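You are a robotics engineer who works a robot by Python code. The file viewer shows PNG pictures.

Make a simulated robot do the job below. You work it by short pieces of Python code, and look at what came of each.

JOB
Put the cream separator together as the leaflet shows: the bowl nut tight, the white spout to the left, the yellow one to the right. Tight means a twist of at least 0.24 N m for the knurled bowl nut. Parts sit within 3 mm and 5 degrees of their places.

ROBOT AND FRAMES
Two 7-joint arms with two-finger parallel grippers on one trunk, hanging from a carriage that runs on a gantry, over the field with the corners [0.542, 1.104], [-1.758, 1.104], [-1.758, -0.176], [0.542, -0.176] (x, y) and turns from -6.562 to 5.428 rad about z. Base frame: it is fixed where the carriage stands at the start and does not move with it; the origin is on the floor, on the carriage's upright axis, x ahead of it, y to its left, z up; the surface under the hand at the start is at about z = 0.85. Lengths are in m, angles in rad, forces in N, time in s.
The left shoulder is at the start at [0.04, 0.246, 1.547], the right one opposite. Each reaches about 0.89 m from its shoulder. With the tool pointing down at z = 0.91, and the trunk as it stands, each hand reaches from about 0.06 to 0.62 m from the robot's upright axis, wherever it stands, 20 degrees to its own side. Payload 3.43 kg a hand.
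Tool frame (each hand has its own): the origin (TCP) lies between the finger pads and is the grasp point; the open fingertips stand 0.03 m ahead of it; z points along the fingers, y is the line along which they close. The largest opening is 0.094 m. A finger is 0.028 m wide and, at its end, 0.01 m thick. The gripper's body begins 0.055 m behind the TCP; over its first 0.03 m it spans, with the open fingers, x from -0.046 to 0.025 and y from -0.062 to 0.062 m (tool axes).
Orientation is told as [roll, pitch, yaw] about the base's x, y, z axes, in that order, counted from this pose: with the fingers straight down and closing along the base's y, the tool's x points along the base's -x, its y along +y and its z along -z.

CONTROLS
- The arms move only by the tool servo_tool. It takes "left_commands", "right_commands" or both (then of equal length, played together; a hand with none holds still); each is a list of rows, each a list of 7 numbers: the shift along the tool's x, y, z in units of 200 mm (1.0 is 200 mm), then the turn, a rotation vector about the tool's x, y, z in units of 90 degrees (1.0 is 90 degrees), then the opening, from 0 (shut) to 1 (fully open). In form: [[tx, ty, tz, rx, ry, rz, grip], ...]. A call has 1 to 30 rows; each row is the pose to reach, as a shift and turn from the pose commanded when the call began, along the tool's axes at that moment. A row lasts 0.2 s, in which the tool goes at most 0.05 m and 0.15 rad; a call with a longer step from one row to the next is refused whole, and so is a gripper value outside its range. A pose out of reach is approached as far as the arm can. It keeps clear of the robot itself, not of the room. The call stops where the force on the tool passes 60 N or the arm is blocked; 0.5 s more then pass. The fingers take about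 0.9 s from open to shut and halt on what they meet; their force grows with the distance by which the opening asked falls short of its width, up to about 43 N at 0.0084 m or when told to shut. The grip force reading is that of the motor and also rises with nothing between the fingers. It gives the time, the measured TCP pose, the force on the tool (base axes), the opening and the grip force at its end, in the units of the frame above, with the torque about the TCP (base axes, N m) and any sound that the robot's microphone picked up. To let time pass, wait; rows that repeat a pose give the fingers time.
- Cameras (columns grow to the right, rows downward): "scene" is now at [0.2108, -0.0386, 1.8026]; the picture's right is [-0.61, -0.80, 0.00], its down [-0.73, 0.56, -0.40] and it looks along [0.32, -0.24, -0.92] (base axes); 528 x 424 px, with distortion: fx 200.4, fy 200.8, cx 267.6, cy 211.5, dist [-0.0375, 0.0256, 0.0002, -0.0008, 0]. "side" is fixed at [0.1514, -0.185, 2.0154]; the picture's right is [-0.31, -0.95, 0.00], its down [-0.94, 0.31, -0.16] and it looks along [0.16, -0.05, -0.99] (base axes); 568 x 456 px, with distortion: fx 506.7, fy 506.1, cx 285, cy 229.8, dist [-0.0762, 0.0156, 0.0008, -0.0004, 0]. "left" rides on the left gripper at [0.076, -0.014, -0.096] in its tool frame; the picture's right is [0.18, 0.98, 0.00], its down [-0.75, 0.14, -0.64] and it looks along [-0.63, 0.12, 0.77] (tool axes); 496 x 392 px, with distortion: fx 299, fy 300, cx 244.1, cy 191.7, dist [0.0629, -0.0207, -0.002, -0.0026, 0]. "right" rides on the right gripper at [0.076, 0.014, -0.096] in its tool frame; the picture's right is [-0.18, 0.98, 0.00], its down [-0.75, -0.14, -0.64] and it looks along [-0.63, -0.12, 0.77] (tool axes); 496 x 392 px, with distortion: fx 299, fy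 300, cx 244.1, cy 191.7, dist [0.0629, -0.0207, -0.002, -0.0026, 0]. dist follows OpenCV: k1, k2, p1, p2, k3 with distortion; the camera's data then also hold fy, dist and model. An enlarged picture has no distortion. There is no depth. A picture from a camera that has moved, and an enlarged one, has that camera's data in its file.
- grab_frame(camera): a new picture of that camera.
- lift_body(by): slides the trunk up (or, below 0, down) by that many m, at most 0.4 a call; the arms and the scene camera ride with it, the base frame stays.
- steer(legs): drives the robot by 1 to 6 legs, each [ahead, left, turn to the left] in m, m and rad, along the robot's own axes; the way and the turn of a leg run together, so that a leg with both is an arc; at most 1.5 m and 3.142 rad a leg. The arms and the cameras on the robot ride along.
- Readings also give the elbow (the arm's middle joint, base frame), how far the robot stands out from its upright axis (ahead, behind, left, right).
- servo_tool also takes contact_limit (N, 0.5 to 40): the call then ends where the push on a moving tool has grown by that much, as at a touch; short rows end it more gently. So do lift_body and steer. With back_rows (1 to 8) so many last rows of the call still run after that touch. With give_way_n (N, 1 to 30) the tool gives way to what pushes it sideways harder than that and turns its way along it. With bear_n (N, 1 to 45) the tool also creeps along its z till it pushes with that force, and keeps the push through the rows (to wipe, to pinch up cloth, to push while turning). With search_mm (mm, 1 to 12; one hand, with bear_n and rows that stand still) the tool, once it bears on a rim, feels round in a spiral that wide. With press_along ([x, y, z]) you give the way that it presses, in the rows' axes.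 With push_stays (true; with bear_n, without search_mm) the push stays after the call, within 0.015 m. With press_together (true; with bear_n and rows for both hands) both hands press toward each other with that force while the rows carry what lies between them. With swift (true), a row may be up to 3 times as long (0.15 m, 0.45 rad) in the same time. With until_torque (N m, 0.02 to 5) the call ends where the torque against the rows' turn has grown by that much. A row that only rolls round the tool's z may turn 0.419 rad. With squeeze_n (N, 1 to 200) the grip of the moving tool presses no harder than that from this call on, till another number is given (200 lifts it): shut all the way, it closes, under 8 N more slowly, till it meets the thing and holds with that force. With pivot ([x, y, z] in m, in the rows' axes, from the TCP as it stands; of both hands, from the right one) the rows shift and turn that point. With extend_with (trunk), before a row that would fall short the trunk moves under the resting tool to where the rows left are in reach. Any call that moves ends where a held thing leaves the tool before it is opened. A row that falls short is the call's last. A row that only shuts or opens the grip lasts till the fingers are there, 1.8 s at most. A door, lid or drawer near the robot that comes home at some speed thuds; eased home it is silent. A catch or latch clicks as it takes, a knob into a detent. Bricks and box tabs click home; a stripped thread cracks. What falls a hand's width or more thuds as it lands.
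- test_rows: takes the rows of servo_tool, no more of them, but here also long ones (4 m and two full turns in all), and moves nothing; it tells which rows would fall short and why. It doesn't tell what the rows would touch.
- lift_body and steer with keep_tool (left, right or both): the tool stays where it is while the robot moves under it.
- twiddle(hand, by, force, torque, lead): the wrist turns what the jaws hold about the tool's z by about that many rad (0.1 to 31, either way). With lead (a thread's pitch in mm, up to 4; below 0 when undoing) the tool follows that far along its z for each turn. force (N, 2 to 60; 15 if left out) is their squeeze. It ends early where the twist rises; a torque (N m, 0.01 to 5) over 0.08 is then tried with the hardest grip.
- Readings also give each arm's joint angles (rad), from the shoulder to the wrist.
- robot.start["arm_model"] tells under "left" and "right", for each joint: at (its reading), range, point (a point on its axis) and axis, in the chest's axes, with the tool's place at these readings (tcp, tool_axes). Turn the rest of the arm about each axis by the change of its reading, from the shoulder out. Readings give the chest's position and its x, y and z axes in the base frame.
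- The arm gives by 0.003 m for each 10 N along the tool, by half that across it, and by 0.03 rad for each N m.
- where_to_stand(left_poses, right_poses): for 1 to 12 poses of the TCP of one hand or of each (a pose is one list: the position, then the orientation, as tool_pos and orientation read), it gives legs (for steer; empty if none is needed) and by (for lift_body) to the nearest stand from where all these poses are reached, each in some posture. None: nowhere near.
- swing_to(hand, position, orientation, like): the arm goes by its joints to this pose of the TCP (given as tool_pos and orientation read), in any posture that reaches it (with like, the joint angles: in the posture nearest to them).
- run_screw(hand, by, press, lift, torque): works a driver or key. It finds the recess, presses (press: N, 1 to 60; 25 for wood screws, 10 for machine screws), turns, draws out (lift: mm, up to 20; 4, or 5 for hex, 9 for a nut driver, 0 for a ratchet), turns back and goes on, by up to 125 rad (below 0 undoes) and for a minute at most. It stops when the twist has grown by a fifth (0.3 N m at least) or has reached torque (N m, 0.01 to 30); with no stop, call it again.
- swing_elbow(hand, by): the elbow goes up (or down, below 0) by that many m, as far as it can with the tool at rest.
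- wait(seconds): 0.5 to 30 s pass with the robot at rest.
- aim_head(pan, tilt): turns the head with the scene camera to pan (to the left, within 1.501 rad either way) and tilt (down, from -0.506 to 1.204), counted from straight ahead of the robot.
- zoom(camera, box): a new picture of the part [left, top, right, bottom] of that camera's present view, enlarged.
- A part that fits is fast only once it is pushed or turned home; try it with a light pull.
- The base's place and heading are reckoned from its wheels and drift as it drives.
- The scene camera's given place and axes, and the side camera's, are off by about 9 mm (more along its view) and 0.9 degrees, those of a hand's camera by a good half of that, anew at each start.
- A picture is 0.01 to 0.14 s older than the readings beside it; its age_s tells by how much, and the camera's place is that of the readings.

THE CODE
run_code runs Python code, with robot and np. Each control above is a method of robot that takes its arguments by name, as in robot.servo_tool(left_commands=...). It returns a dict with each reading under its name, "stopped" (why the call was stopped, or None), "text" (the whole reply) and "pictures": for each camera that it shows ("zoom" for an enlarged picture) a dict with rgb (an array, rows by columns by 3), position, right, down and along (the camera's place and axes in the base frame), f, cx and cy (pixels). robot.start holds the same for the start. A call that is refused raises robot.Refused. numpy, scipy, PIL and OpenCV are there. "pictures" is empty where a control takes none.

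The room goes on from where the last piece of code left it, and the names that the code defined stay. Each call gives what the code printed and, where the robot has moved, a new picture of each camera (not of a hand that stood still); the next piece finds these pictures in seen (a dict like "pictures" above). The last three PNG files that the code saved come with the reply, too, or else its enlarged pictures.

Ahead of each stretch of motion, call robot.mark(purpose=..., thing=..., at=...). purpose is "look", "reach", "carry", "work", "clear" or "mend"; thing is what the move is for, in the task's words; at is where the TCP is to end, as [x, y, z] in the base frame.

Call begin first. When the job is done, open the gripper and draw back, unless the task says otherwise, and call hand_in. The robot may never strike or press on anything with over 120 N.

Request:
begin()

```text
The code runs in /workdir/runs/start0.
clock: 0.0
left_tool_pos: [0.6119, 0.0463, 1.1227]
left_orientation: [-0.001, -0.001, -0.001]
left_force: [0.0, 0.1, -0.2]
left_moment: [0.02, 0.0, 0.0]
left_finger_gap: 0.0942
left_grasp_force: 0.0
left_joint angles: [0.677, -0.218, -0.276, 0.958, 0.08, -1.665, 0.271]
left_elbow: [0.2708, 0.1634, 1.3084]
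right_tool_pos: [0.3476, -0.4057, 1.1456]
right_orientation: [0.0, 0.002, 0.0]
right_force: [0.4, 0.4, 0.2]
right_moment: [0.0, 0.01, -0.03]
right_finger_gap: 0.0941
right_grasp_force: 0.1
right_joint angles: [-0.96, 2.124, 0.225, 2.063, -0.721, -0.061, 2.372]
right_elbow: [0.2076, -0.5323, 1.6265]
trunk travel left (down, up): [-0.7, 0.081]
robot x, y, heading: [0.0008, 0.0043, 0.0]
stands out: [0.66, 0.094, 0.315, 0.615]
chest position: [-0.0, -0.0005, 1.5471]
chest axes: [[1.0, 0.0, 0.0], [0.0, 1.0, 0.0], [0.0, 0.0, 1.0]]
head pan, tilt: [-0.651, 1.162]
at 0 s; pictures: scene, right, left, side
```

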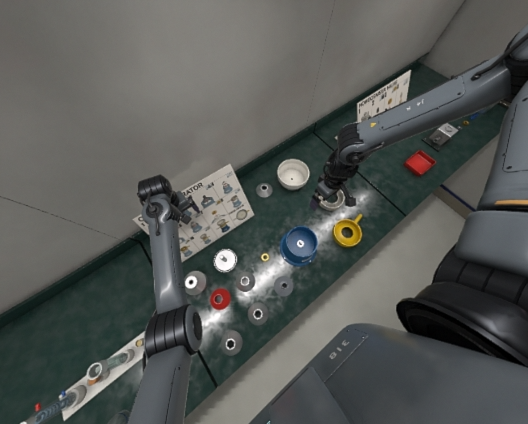

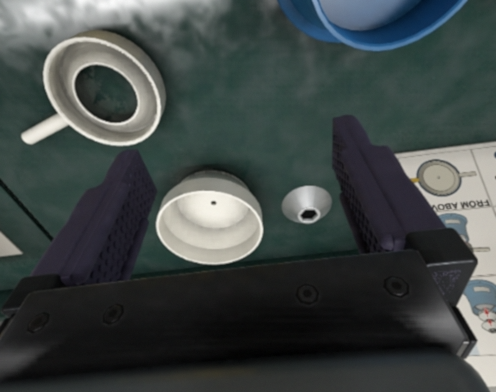

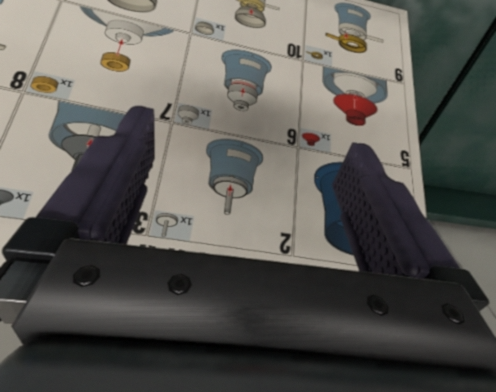

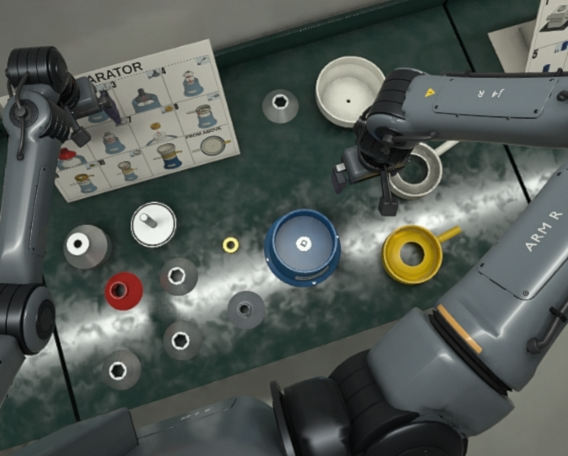

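```python
from PIL import Image
import cv2
print(robot.start.keys())
for k,v in robot.start['pictures'].items():
    print(k, {a:b for a,b in v.items() if a!='rgb'})
def save(p,name):
    Image.fromarray(p['rgb'] if isinstance(p,dict) else p).save(name)
z=robot.zoom(camera='side',box=[40,30,250,210]); save(z['pictures']['zoom'],'a.png')
print({a:b for a,b in z['pictures']['zoom'].items() if a!='rgb'}, z['pictures']['zoom']['rgb'].shape)
z=robot.zoom(camera='scene',box=[160,155,265,270]); save(z['pictures']['zoom'],'b.png')
z=robot.zoom(camera='left',box=[0,0,496,392]); save(z['pictures']['zoom']['rgb'][::-1,::-1],'c.png')
```

```text
dict_keys(['stopped', 'text', 'clock', 'left_tool_pos', 'left_orientation', 'left_force', 'left_moment', 'left_finger_gap', 'left_grasp_force', 'left_joint angles', 'left_elbow', 'right_tool_pos', 'right_orientation', 'right_force', 'right_moment', 'right_finger_gap', 'right_grasp_force', 'right_joint angles', 'right_elbow', 'trunk travel left (down, up)', 'robot x, y, heading', 'stands out', 'chest position', 'chest axes', 'head pan, tilt', 'pictures', 'arm_model'])
scene {'position': array([ 0.2108, -0.0386,  1.8026]), 'right': array([-0.6054, -0.7959,  0.    ]), 'down': array([-0.7302,  0.5555, -0.3977]), 'along': array([ 0.3166, -0.2408, -0.9175]), 'f': 200.4, 'cx': 267.6, 'cy': 211.5, 'fy': 200.8, 'dist': array([-0.0375,  0.0256,  0.0002, -0.0008,  0.    ]), 'model': 'radial', 'age_s': 0.031}
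right {'position': array([ 0.2701, -0.3927,  1.2418]), 'right': array([1.849e-01, 9.827e-01, 1.000e-04]), 'down': array([ 0.7529, -0.1417,  0.6426]), 'along': array([ 0.6316, -0.1188, -0.7662]), 'f': 299.0, 'cx': 244.1, 'cy': 191.7, 'fy': 300.0, 'dist': array([ 0.0629, -0.0207, -0.002 , -0.0026,  0.    ]), 'model': 'radial', 'age_s': 0.042}
left {'position': array([0.537 , 0.0307, 1.2191]), 'right': array([-1.841e-01,  9.829e-01,  5.000e-04]), 'down': array([0.7537, 0.1409, 0.642 ]), 'along': array([ 0.6309,  0.1186, -0.7667]), 'f': 299.0, 'cx': 244.1, 'cy': 191.7, 'fy': 300.0, 'dist': array([ 0.0629, -0.0207, -0.002 , -0.0026,  0.    ]), 'model': 'radial', 'age_s': 0.024}
side {'position': array([ 0.1514, -0.185 ,  2.0154]), 'right': array([-0.3148, -0.9492,  0.    ]), 'down': array([-0.9362,  0.3105, -0.1645]), 'along': array([ 0.1561, -0.0518, -0.9864]), 'f': 506.7, 'cx': 285.0, 'cy': 229.8, 'fy': 506.1, 'dist': array([-0.0762,  0.0156,  0.0008, -0.0004,  0.    ]), 'model': 'radial', 'age_s': 0.087}
{'position': array([ 0.1514, -0.185 ,  2.0154]), 'right': array([-0.3148, -0.9492,  0.    ]), 'down': array([-0.9362,  0.3105, -0.1645]), 'along': array([ 0.1561, -0.0518, -0.9864]), 'f': 1232.1, 'cx': 633.2, 'cy': 501.3, 'age_s': 0.087} (453, 568, 3)
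at 0 s; pictures: a.png, b.png, c.png
```

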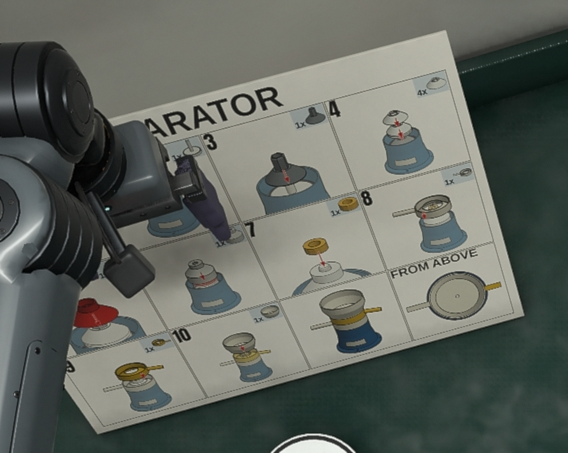

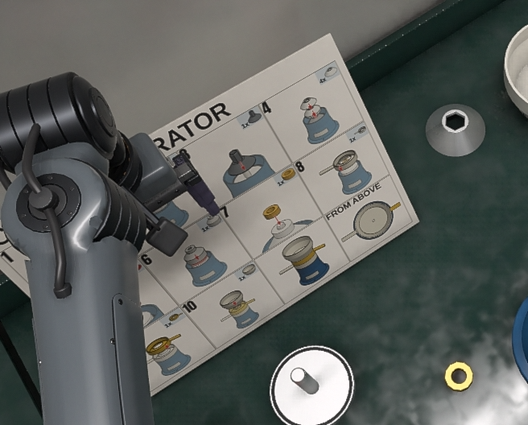

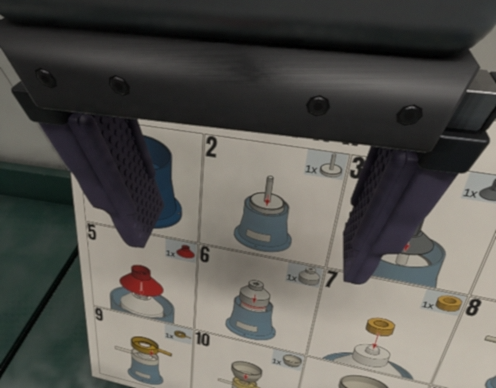

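```python
def Z(cam,box,flip=False):
    z=robot.zoom(camera=cam,box=box)['pictures']['zoom']
    return z
def mosaic(ims,name,cols=2):
    ims=[i['rgb'] if isinstance(i,dict) else i for i in ims]
    h=max(i.shape[0] for i in ims); w=max(i.shape[1] for i in ims)
    rows=(len(ims)+cols-1)//cols
    M=np.zeros((rows*h,cols*w,3),np.uint8)
    for k,i in enumerate(ims):
        M[(k//cols)*h:(k//cols)*h+i.shape[0],(k%cols)*w:(k%cols)*w+i.shape[1]]=i
    save(M,name)
mosaic([Z('side',b) for b in ([115,55,185,125],[160,45,230,115],[175,90,245,160],[125,110,195,180])],'a.png')
mosaic([Z('left',b)['rgb'][::-1,::-1] for b in ([140,120,300,250],[280,40,420,160],[160,35,310,150],[20,0,180,120])],'b.png')
mosaic([Z('side',b) for b in ([55,190,195,320],[95,255,275,400],[210,195,355,310],[370,130,480,295])],'c.png')
```

```text
at 0 s; pictures: a.png, b.png, c.png
```

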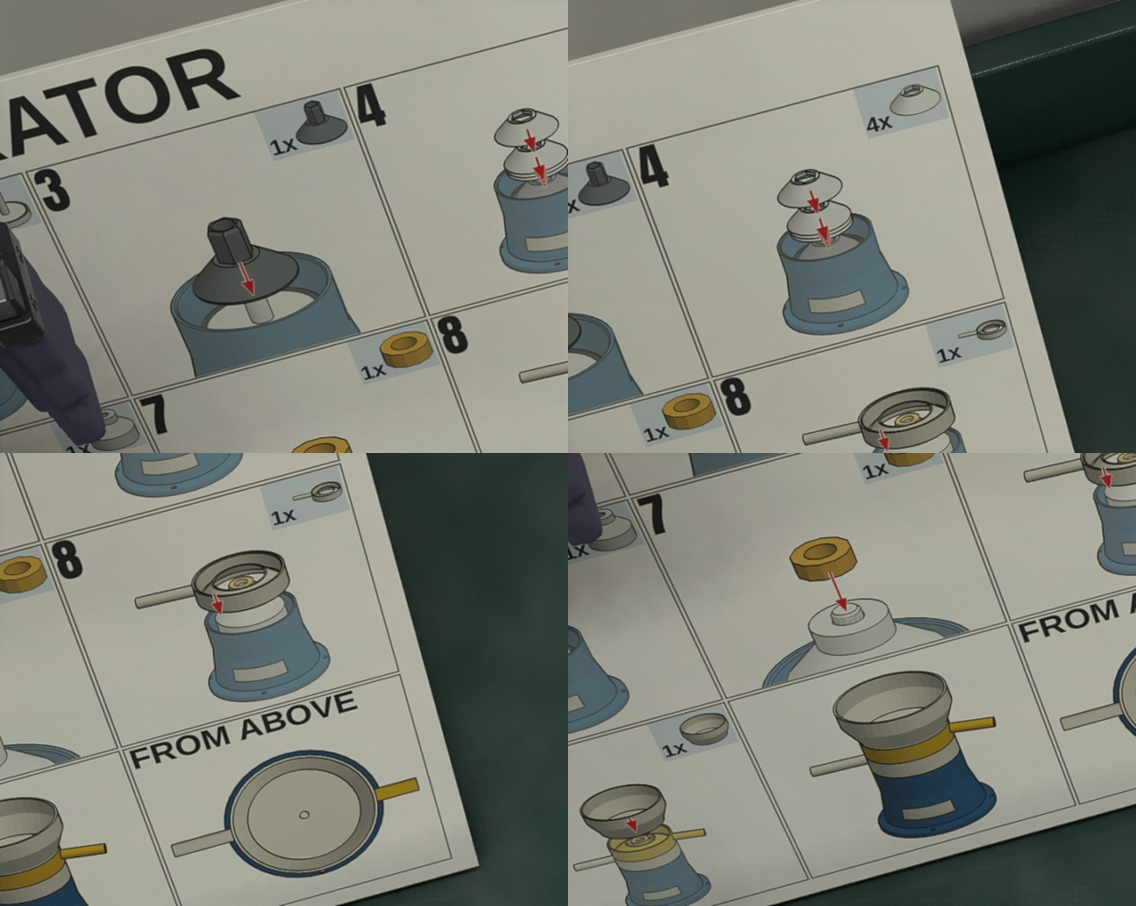

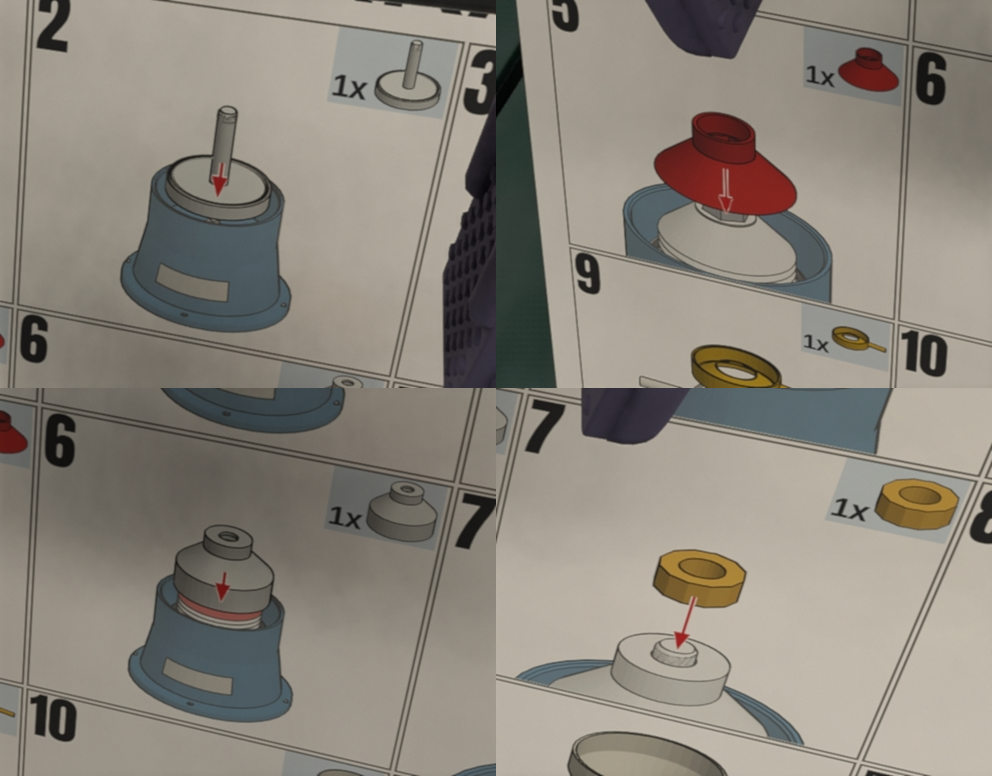

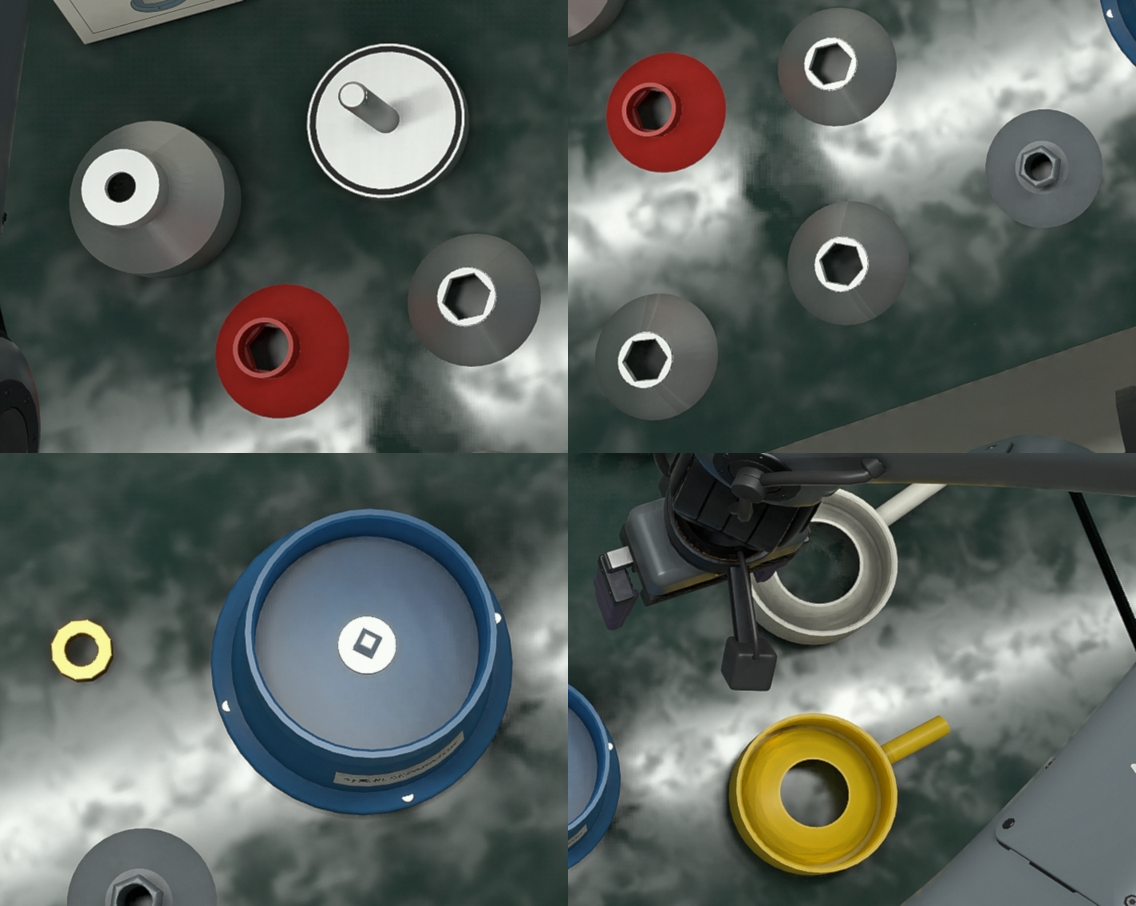

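```python
S0={}
def sq(cx,cy,w,cam):
    asp={'side':456/568,'scene':424/528,'left':392/496,'right':392/496}[cam]
    return [cx-w/2,cy-w*asp/2,cx+w/2,cy+w*asp/2]
S0['side_house']=Z('side',sq(303,247,100,'side'))
S0['scene_house']=Z('scene',sq(299,246,60,'scene'))
S0['side_drive']=Z('side',sq(304,244,40,'side'))
S0['right_house']=Z('right',[270,0,480,166])
mosaic([S0[k] for k in ['side_house','scene_house','side_drive','right_house']],'a.png')
S0['scene_A']=Z('scene',sq(213,278,88,'scene'))
S0['scene_B']=Z('scene',sq(256,315,100,'scene'))
S0['scene_C']=Z('scene',sq(338,215,88,'scene'))
S0['scene_D']=Z('scene',sq(280,180,88,'scene'))
mosaic([S0[k] for k in ['scene_A','scene_B','scene_C','scene_D']],'b.png')
S0['right_spout']=Z('right',sq(95,90,180,'right'))
S0['right_tank']=Z('right',sq(210,215,140,'right'))
S0['right_disc']=Z('right',sq(306,205,83,'right'))
S0['side_tank']=Z('side',sq(325,95,140,'side'))
mosaic([S0[k] for k in ['right_spout','right_tank','right_disc','side_tank']],'c.png')
print(robot.start['arm_model'])
```

```text
{'left': {'at': [0.67754, -0.21869, -0.27506, 0.95853, 0.07976, -1.66539, 0.27018], 'range': [[-1.15192, 2.96706], [-0.40143, 2.56563], [-2.56563, 2.56563], [0.03491, 2.51327], [-1.46608, 1.46608], [-2.00713, 2.00713], [-3.00197, 3.00197]], 'point': [[0.04, 0.1732, 0.0], [0.04, 0.2462, 0.0], [0.1022, 0.2241, -0.0773], [0.2696, 0.1644, -0.2374], [0.5371, 0.0669, -0.2419], [0.6121, 0.0461, -0.2345], [0.6121, 0.0461, -0.2895]], 'axis': [[0.0, -1.0, 0.0], [0.7792, 0.0, 0.6268], [-0.6119, 0.217, 0.7606], [-0.3425, -0.9395, -0.0075], [-0.091, 0.0252, 0.9955], [-0.2668, -0.9637, 0.0001], [0.0, 0.0, 1.0]], 'slides': [False, False, False, False, False, False, False], 'tcp': [0.6121, 0.0461, -0.4245], 'tool_axes': [[-1.0, 0.0, 0.0], [0.0, 1.0, 0.0], [0.0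, 0.0, -1.0]]}, 'right': {'at': [-0.96011, 2.12319, 0.22445, 2.06385, -0.71995, -0.06161, 2.37173], 'range': [[-1.15192, 2.96706], [-0.40143, 2.56563], [-2.56563, 2.56563], [0.03491, 2.51327], [-1.46608, 1.46608], [-2.00713, 2.00713], [-3.00197, 3.00197]], 'point': [[0.04, -0.1732, 0.0], [0.04, -0.2462, 0.0], [0.0837, -0.3327, 0.0306], [0.208, -0.5309, 0.0804], [0.3509, -0.4095, -0.1339], [0.3474, -0.4061, -0.2119], [0.3474, -0.4061, -0.2669]], 'axis': [[0.0, -1.0, 0.0], [-0.5734, 0.0, 0.8193], [0.4299, -0.8513, 0.3009], [0.5523, 0.5116, 0.6582], [0.7168, -0.6946, -0.0616], [0.6959, 0.7181, 0.0001], [0.0, 0.0001, -1.0]], 'slides': [False, False, False, False, False, False, False], 'tcp': [0.3474, -0.4061, -0.4019], 'tool_axes': [[-1.0, -0.0002, 0.0], [-0.0002, 1.0, 0.0001], [0.0, 0.0001, -1.0]]}}
at 0 s; pictures: a.png, b.png, c.png
```

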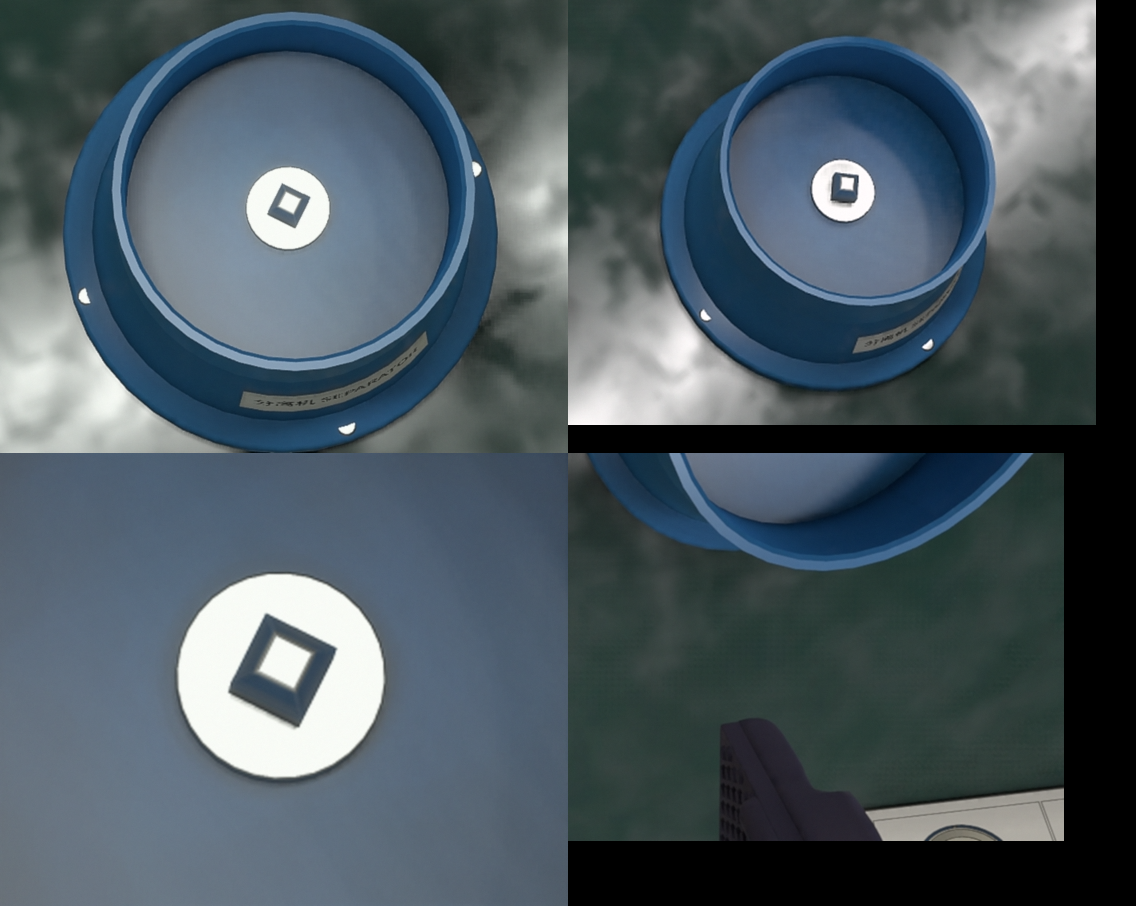

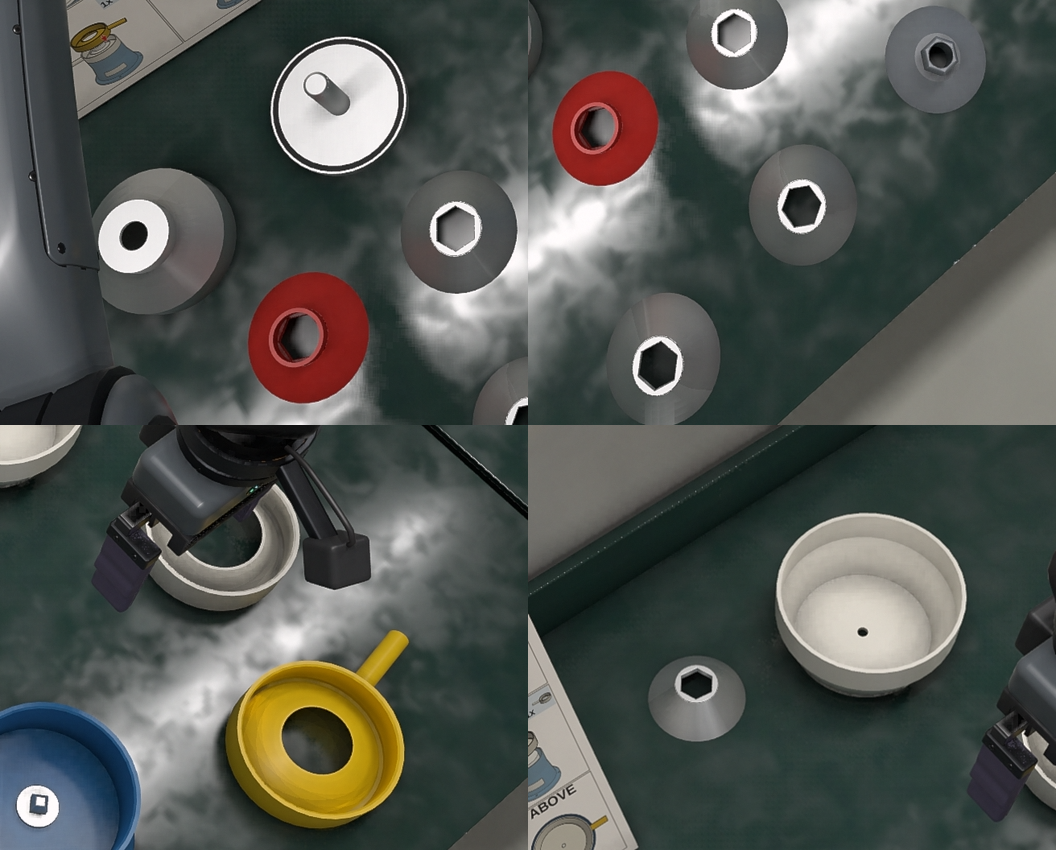

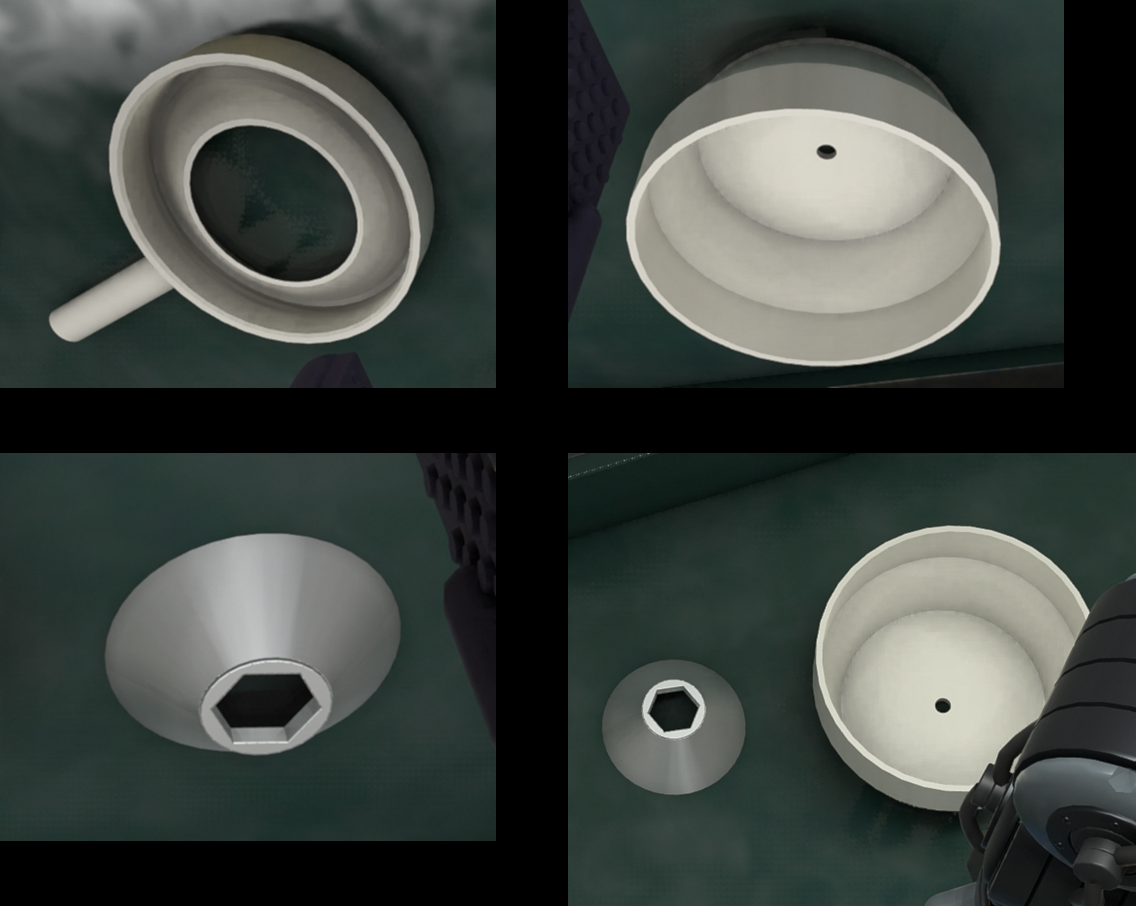

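```python
from scipy.spatial.transform import Rotation as Rot
from scipy.optimize import least_squares
from scipy import ndimage as ndi
def camR(p): 
    R=np.array([p['right'],p['down'],p['along']]).T
    u,s,vt=np.linalg.svd(R); return u@vt
def Kd(p):
    K=np.array([[p['f'],0,p['cx']],[0,p.get('fy',p['f']),p['cy']],[0,0,1.]])
    return K,np.array(p.get('dist',np.zeros(5)),float)
def ray0(p,uv):
    K,d=Kd(p); n=cv2.undistortPoints(np.array(uv,float).reshape(-1,1,2),K,d).reshape(-1,2)
    return np.c_[n,np.ones(len(n))]
def hit0(p,uv,z):
    r=ray0(p,uv)@camR(p).T; o=np.array(p['position']); return o+r*((z-o[2])/r[:,2])[:,None]
P0=robot.start['pictures']
pts={'base':(154,224),'hood':(88,246),'red':(124,291),'d1':(180,276),'d2':(182,340),'d3':(121,371),'d4':(281,106),'dist':(245,310),'nut':(230,244),'house':(303,248),'yellow':(412,255),'white':(415,172),'tank':(348,96)}
for k,v in pts.items(): print(k,hit0(P0['side'],v,0.85).round(3))
for k in ['side_house','scene_house','right_disc']: print({a:b for a,b in S0[k].items() if a!='rgb'})
mosaic([Z('side',sq(153,222,60,'side')),Z('scene',sq(225,260,40,'scene')),Z('side',sq(245,310,55,'side')),Z('side',sq(123,291,55,'side'))],'a.png')
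mosaic([Z('side',sq(86,246,65,'side')),Z('side',sq(230,244,30,'side')),Z('scene',sq(265,257,20,'scene')),Z('side',sq(180,276,55,'side'))],'b.png')
mosaic([Z('side',sq(150,100,40,'side')),Z('side',sq(195,75,50,'side')),Z('side',sq(168,155,45,'side')),Z('left',sq(232,180,110,'left'))['rgb'][::-1,::-1]],'c.png')
```

```text
base [[0.446 0.041 0.85 ]]
hood [[0.445 0.204 0.85 ]]
red [[0.317 0.151 0.85 ]]
d1 [[0.309 0.018 0.85 ]]
d2 [[0.169 0.055 0.85 ]]
d3 [[0.146 0.207 0.85 ]]
d4 [[ 0.63  -0.334  0.85 ]]
dist [[ 0.189 -0.101  0.85 ]]
nut [[ 0.344 -0.114  0.85 ]]
house [[ 0.282 -0.272  0.85 ]]
yellow [[ 0.187 -0.508  0.85 ]]
white [[ 0.371 -0.586  0.85 ]]
tank [[ 0.604 -0.498  0.85 ]]
{'position': array([ 0.1514, -0.185 ,  2.0154]), 'right': array([-0.3148, -0.9492,  0.    ]), 'down': array([-0.9362,  0.3105, -0.1645]), 'along': array([ 0.1561, -0.0518, -0.9864]), 'f': 2852.5, 'cx': 182.2, 'cy': 129.3, 'age_s': 0.087}
{'position': array([ 0.2108, -0.0386,  1.8026]), 'right': array([-0.6054, -0.7959,  0.    ]), 'down': array([-0.7302,  0.5555, -0.3977]), 'along': array([ 0.3166, -0.2408, -0.9175]), 'f': 1751.5, 'cx': -12.2, 'cy': -90.0, 'age_s': 0.031}
{'position': array([ 0.2701, -0.3927,  1.2418]), 'right': array([1.849e-01, 9.827e-01, 1.000e-04]), 'down': array([ 0.7529, -0.1417,  0.6426]), 'along': array([ 0.6316, -0.1188, -0.7662]), 'f': 1774.3, 'cx': -118.1, 'cy': 115.1, 'age_s': 0.042}
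at 0 s; pictures: a.png, b.png, c.png
```

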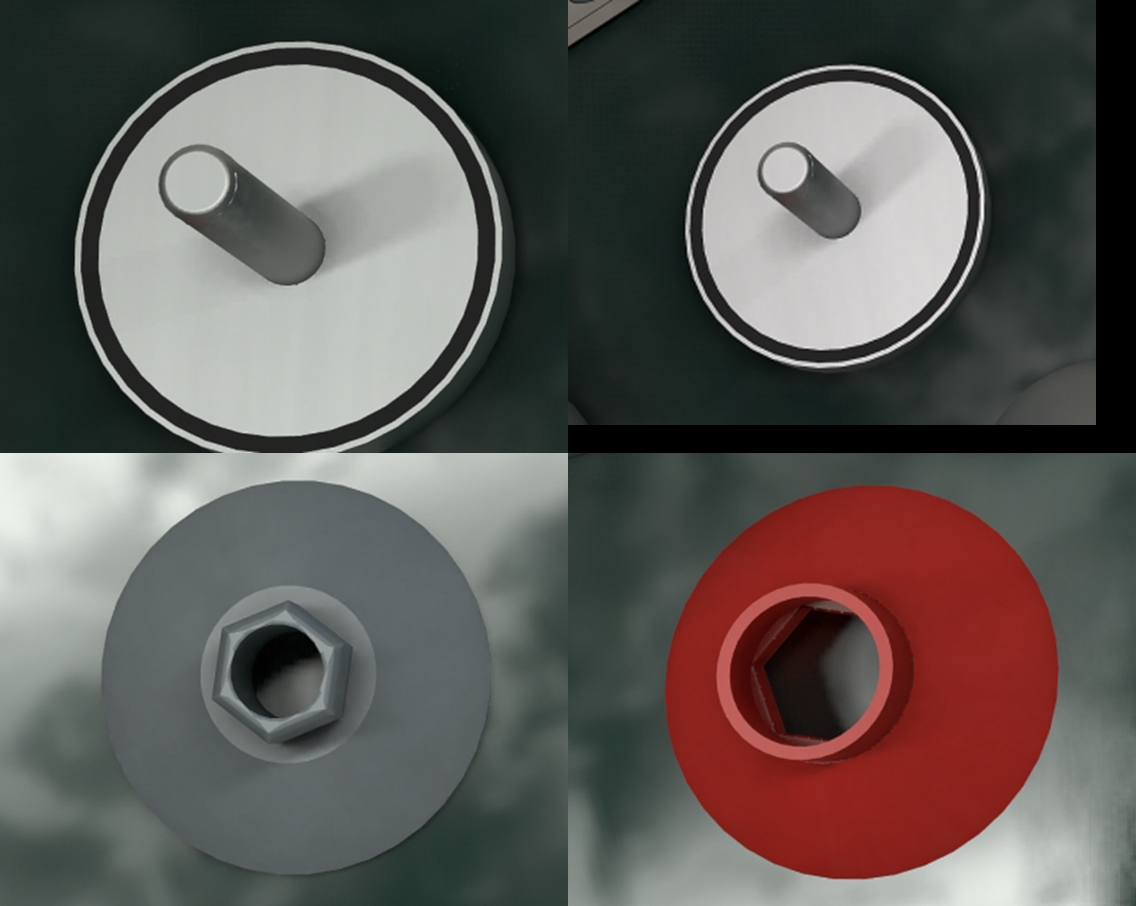

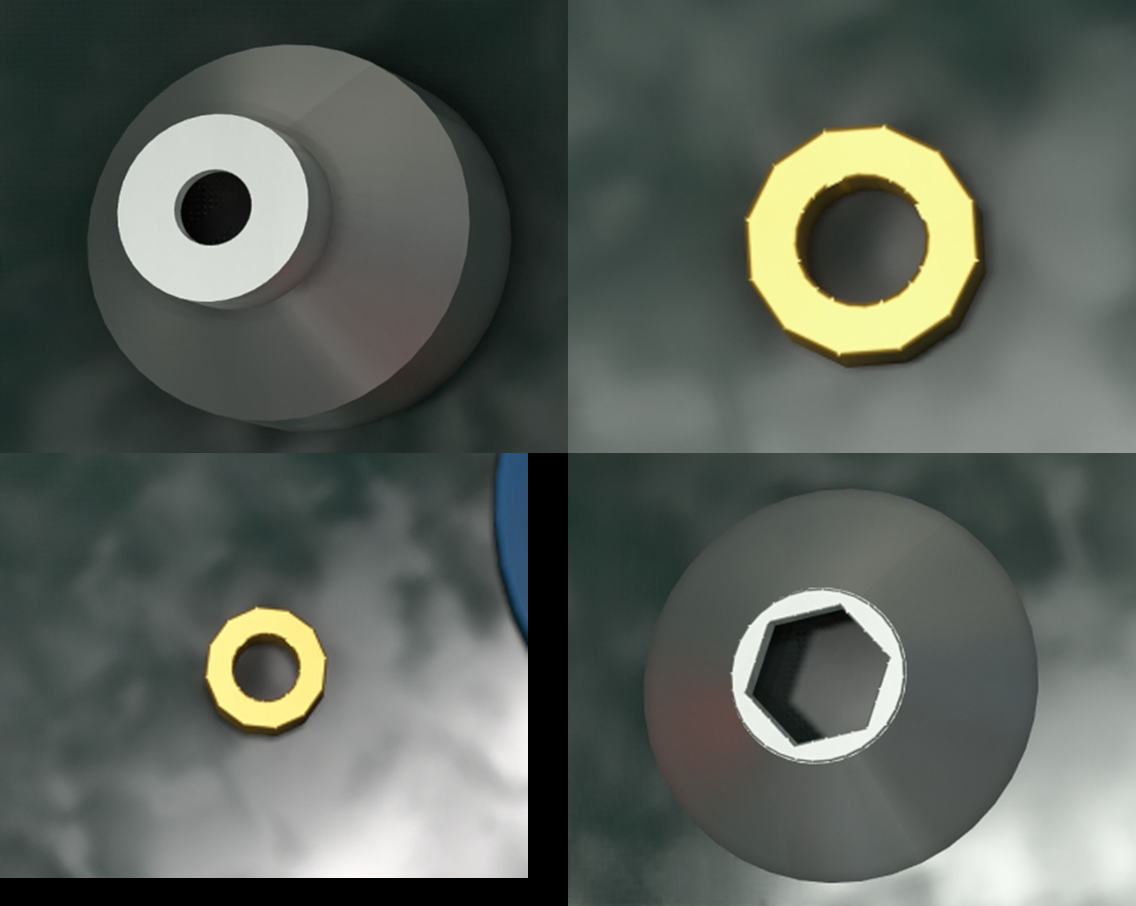

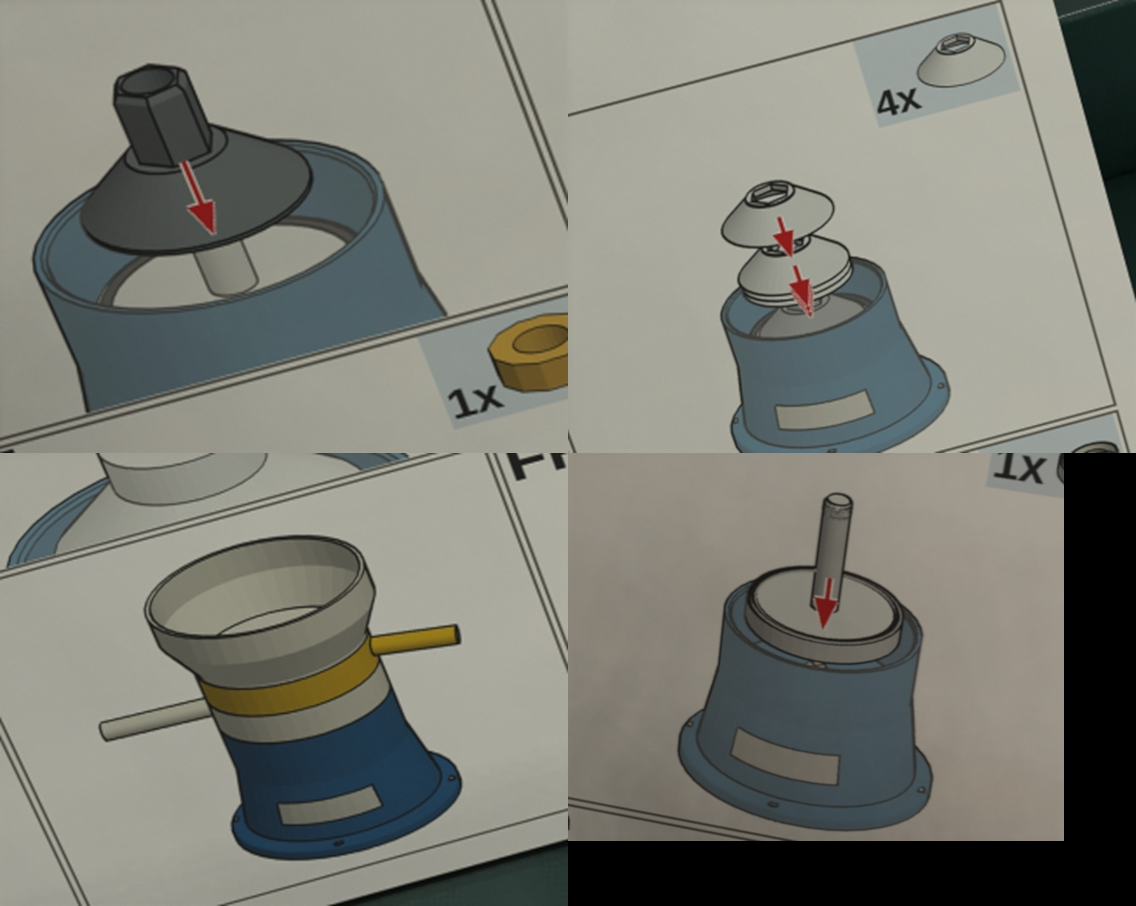

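```python
def proj0(p,X):
    X=np.atleast_2d(X); c=(X-np.array(p['position']))@camR(p); K,d=Kd(p)
    return cv2.projectPoints(c.reshape(-1,1,3),np.zeros(3),np.zeros(3),K,d)[0].reshape(-1,2)
def zoom_at(cam,full,X,rad):
    a=np.linspace(0,6.28,24)
    pts_=np.vstack([np.c_[X[0]+rad*np.cos(a),X[1]+rad*np.sin(a),np.full(24,zz)] for zz in (0.85,X[2])])
    uv=proj0(full,pts_); lo=uv.min(0); hi=uv.max(0)
    H,W=full['rgb'].shape[:2]
    w=max(hi[0]-lo[0],(hi[1]-lo[1])*W/H); c=(lo+hi)/2
    b=[c[0]-w/2,c[1]-w*H/W/2,c[0]+w/2,c[1]+w*H/W/2]
    b=[max(0,b[0]),max(0,b[1]),min(W,b[2]),min(H,b[3])]
    return Z(cam,[float(x) for x in b])
def edges(p,sig=1.0,th=6):
    im=p['rgb'].astype(np.float32)
    gx=np.stack([ndi.gaussian_filter(im[...,c],sig,order=(0,1)) for c in range(3)],-1)
    gy=np.stack([ndi.gaussian_filter(im[...,c],sig,order=(1,0)) for c in range(3)],-1)
    m=np.hypot(gx,gy); k=m.argmax(-1)[...,None]
    gx=np.take_along_axis(gx,k,-1)[...,0]; gy=np.take_along_axis(gy,k,-1)[...,0]; m=m.max(-1)
    ys,xs=np.nonzero(m>th); nx=gx[ys,xs]/m[ys,xs]; ny=gy[ys,xs]/m[ys,xs]
    a=ndi.map_coordinates(m,[ys+ny,xs+nx],order=1); b=ndi.map_coordinates(m,[ys-ny,xs-nx],order=1); c=m[ys,xs]
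    ok=(c>=a)&(c>b); t=0.5*(b-a)/(a+b-2*c-1e-9)
    return np.c_[xs+t*nx,ys+t*ny][ok],np.c_[nx,ny][ok],c[ok]
def find_circles(p,rmin=0.004,rmax=0.1,th=2.0,n=8,seed=0,z=0.85):
    uv,nn,mag=edges(p,1.0,th)
    X=hit0(p,uv,z)[:,:2]; T=hit0(p,uv+np.c_[-nn[:,1],nn[:,0]],z)[:,:2]-X
    px=np.median(np.linalg.norm(T,axis=1)); T/=np.linalg.norm(T,axis=1)[:,None]; N=np.c_[T[:,1],-T[:,0]]
    rng=np.random.default_rng(seed); alive=np.ones(len(X),bool); out=[]
    for it in range(n):
        idx=np.nonzero(alive)[0]
        if len(idx)<30: break
        w=np.minimum(mag[idx],10); w/=w.sum()
        i=rng.choice(idx,60000,p=w); j=rng.choice(idx,60000,p=w)
        det=N[i,0]*N[j,1]-N[i,1]*N[j,0]; d=X[j]-X[i]
        with np.errstate(all='ignore'):
            s=(d[:,0]*N[j,1]-d[:,1]*N[j,0])/det; t=(d[:,0]*N[i,1]-d[:,1]*N[i,0])/det
        ok=(abs(det)>0.5)&(abs(abs(s)-abs(t))<2*px)&(abs(s)>rmin)&(abs(s)<rmax)
        C=(X[i]+s[:,None]*N[i])[ok][:250]; R=abs(s[ok])[:250]
        best=None
        for c,r in zip(C,R):
            for tol in (4,2,1.2):
                dd=X[idx]-c; rr=np.linalg.norm(dd,axis=1)
                m=(abs(rr-r)<tol*px)&(abs((dd*N[idx]).sum(1))/rr>0.95)
                if m.sum()<15: break
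                A=np.c_[2*X[idx][m],np.ones(m.sum())]; sol=np.linalg.lstsq(A,(X[idx][m]**2).sum(1),rcond=None)[0]
                c=sol[:2]; r=np.sqrt(max(1e-9,sol[2]+c@c))
            else:
                if not rmin<r<rmax: continue
                cov=len(set((np.arctan2(dd[m,1],dd[m,0])/6.2832*60).astype(int)%60))/60*min(1,m.sum()/(2*np.pi*r/px)/0.6)
                if best is None or cov>best[0]: best=(cov,c,r,idx[m])
        if best is None or best[0]<0.15: break
        alive[best[3]]=False
        out.append(dict(cov=best[0],c=best[1],r=best[2],uv=uv[best[3]]))
    return out
COL=[(255,0,0),(0,255,0),(0,128,255),(255,0,255),(0,255,255),(255,160,0),(255,255,0),(160,100,255),(255,255,255),(0,0,0)]
def show_circ(p,cs):
    im=p['rgb'].copy()
    for k,c in enumerate(cs):
        for u in c['uv']: cv2.circle(im,(int(round(u[0])),int(round(u[1]))),0,COL[k%10],-1)
        cv2.putText(im,f"{k} r={c['r']*1000:.1f} {c['cov']:.2f}",(3,16+16*k),0,0.5,COL[k%10],1)
    return im
rough={'base':(0.446,0.041,0.94,0.062),'hood':(0.44,0.195,0.94,0.066),'red':(0.315,0.148,0.89,0.055),'d1':(0.309,0.018,0.88,0.055),'d2':(0.169,0.055,0.88,0.055),'d3':(0.146,0.207,0.88,0.055),'d4':(0.63,-0.334,0.88,0.055),'dist':(0.189,-0.101,0.9,0.055),'nut':(0.344,-0.114,0.86,0.03),'house':(0.282,-0.272,0.96,0.1),'yellow':(0.187,-0.505,0.88,0.085),'white':(0.371,-0.586,0.88,0.085),'tank':(0.59,-0.495,0.92,0.095)}
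ZS={};CS={}
for cam in ('side','scene'):
    for k,v in rough.items():
        ZS[cam,k]=zoom_at(cam,P0[cam],v[:3],v[3])
for k in ('white','tank','d4'):
    ZS['right',k]=zoom_at('right',P0['right'],rough[k][:3],rough[k][3])
import time; t=time.time()
for key in ZS:
    if key[1] in ('base','hood','red','d1','d2','d3'):
        CS[key]=find_circles(ZS[key],n=6)
print(time.time()-t)
for nm,ks in (('a.png',('base','hood')),('b.png',('red','d1')),('c.png',('d2','d3'))):
    mosaic([show_circ(ZS[c,k],CS[c,k]) for k in ks for c in ('side','scene')],nm)
```

```text
84.88637232780457
at 0 s; pictures: a.png, b.png, c.png
```

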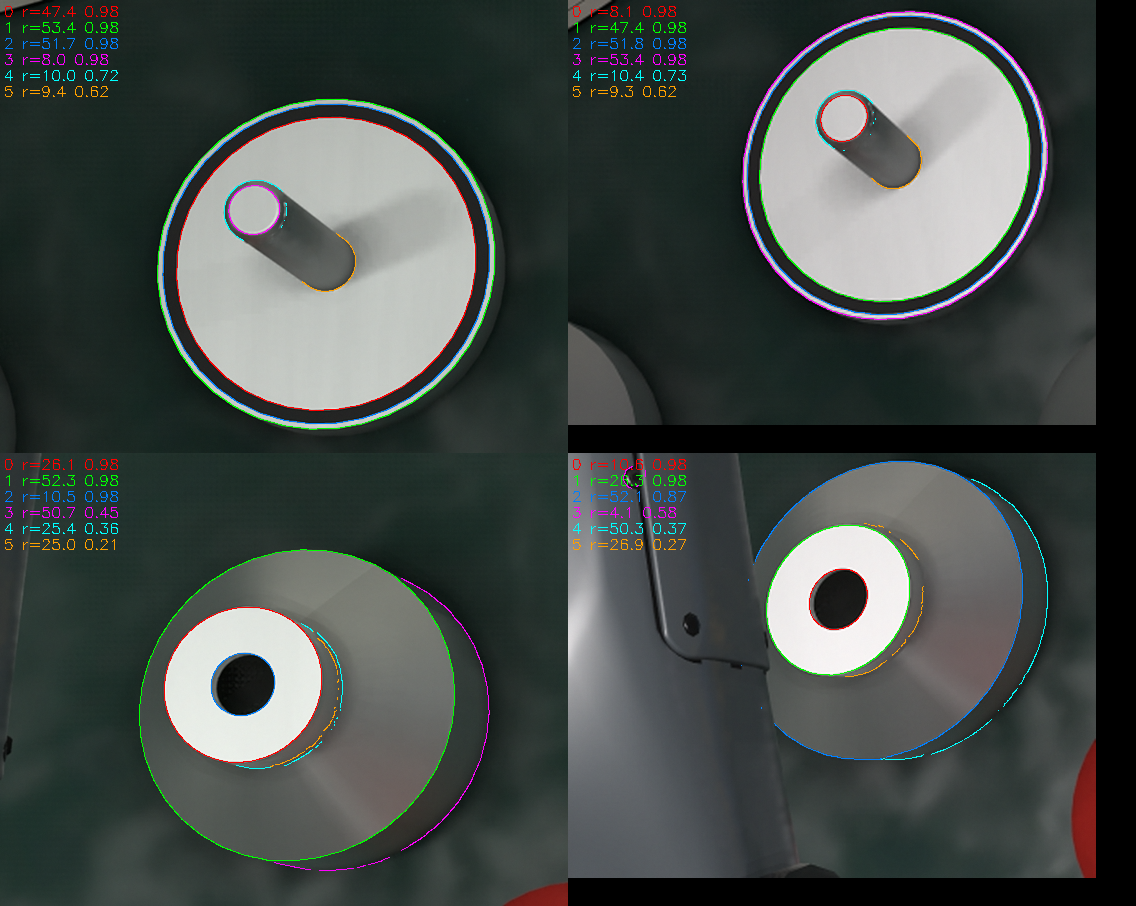

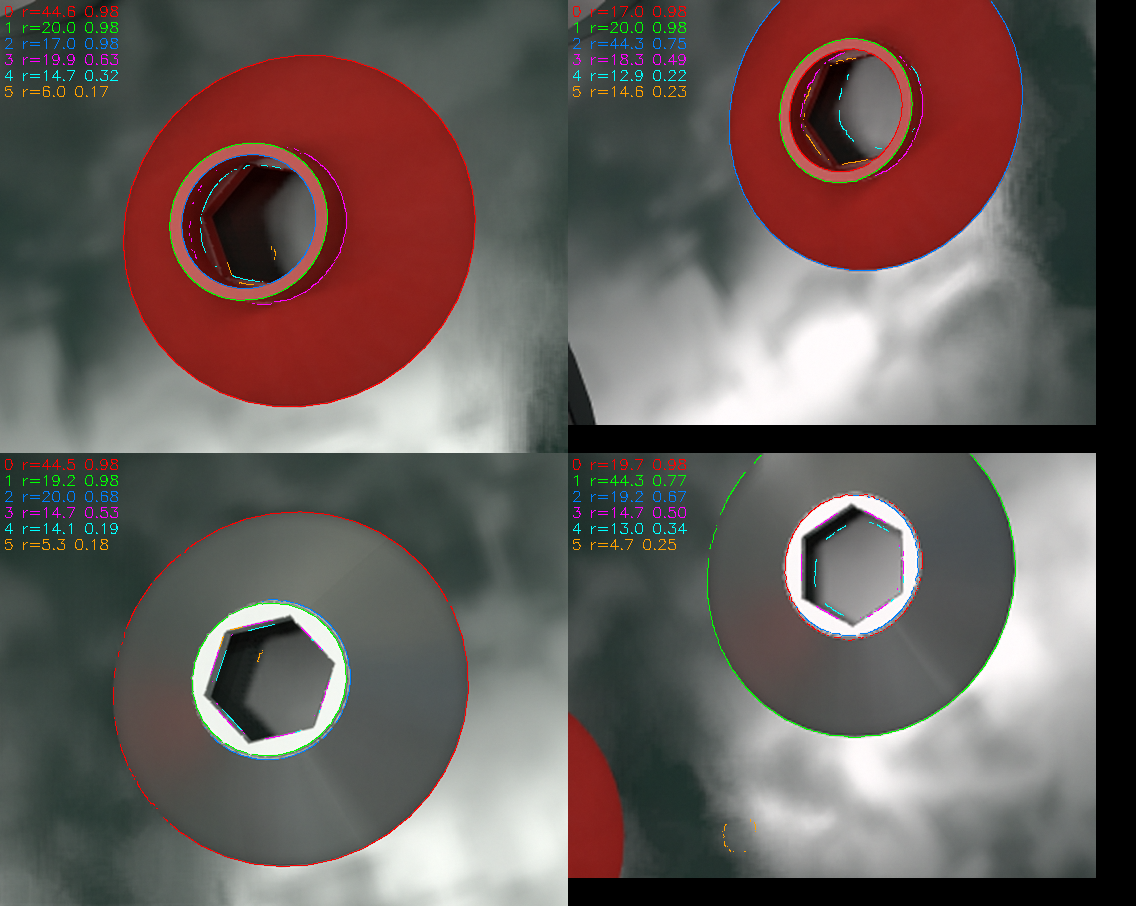

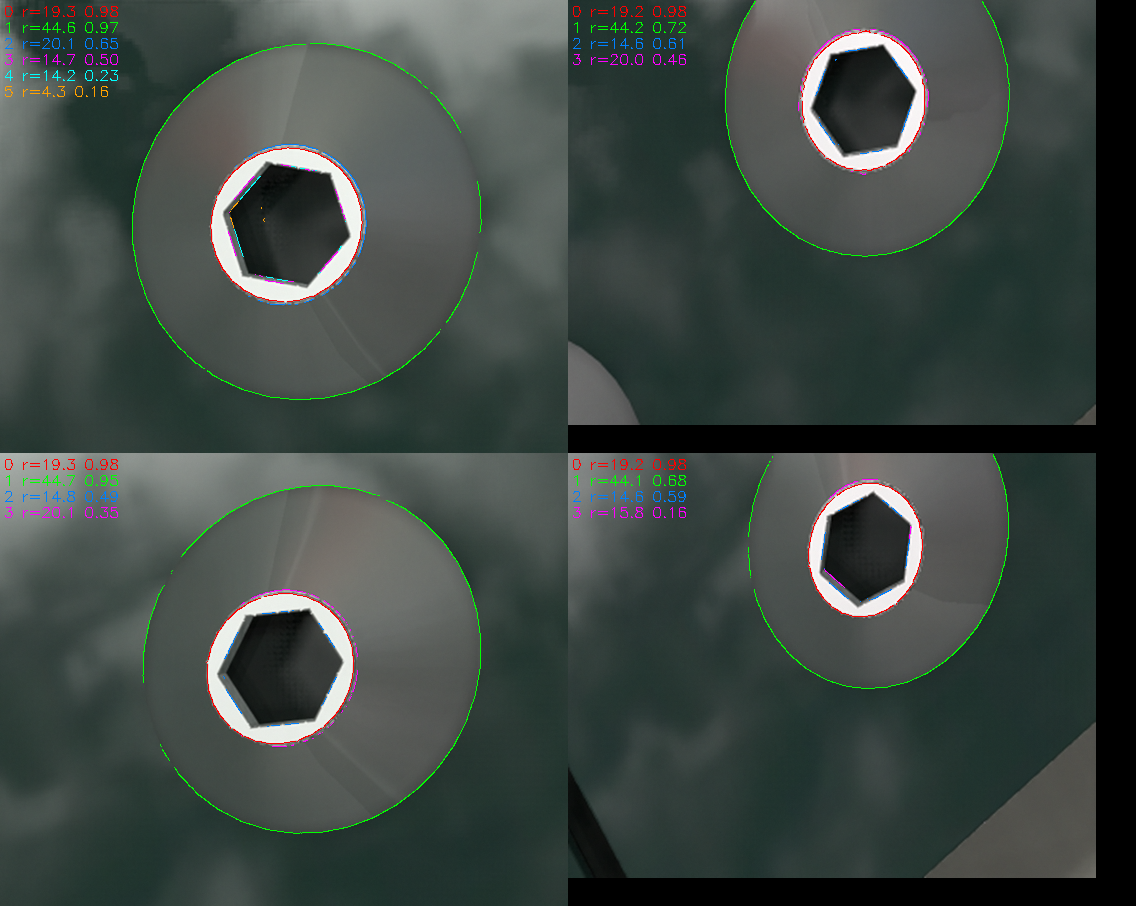

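```python
import os; print(os.cpu_count())
for key in ZS:
    if key not in CS and key[1] in ('d4','dist','house','yellow'):
        CS[key]=find_circles(ZS[key],n=8 if key[1] in('house','yellow') else 4)
for nm,ks in (('a.png',('d4','dist')),('b.png',('house','yellow'))):
    mosaic([show_circ(ZS[c,k],CS[c,k]) for k in ks for c in ('side','scene')],nm)
```

```text
2
at 0 s; pictures: a.png, b.png
```

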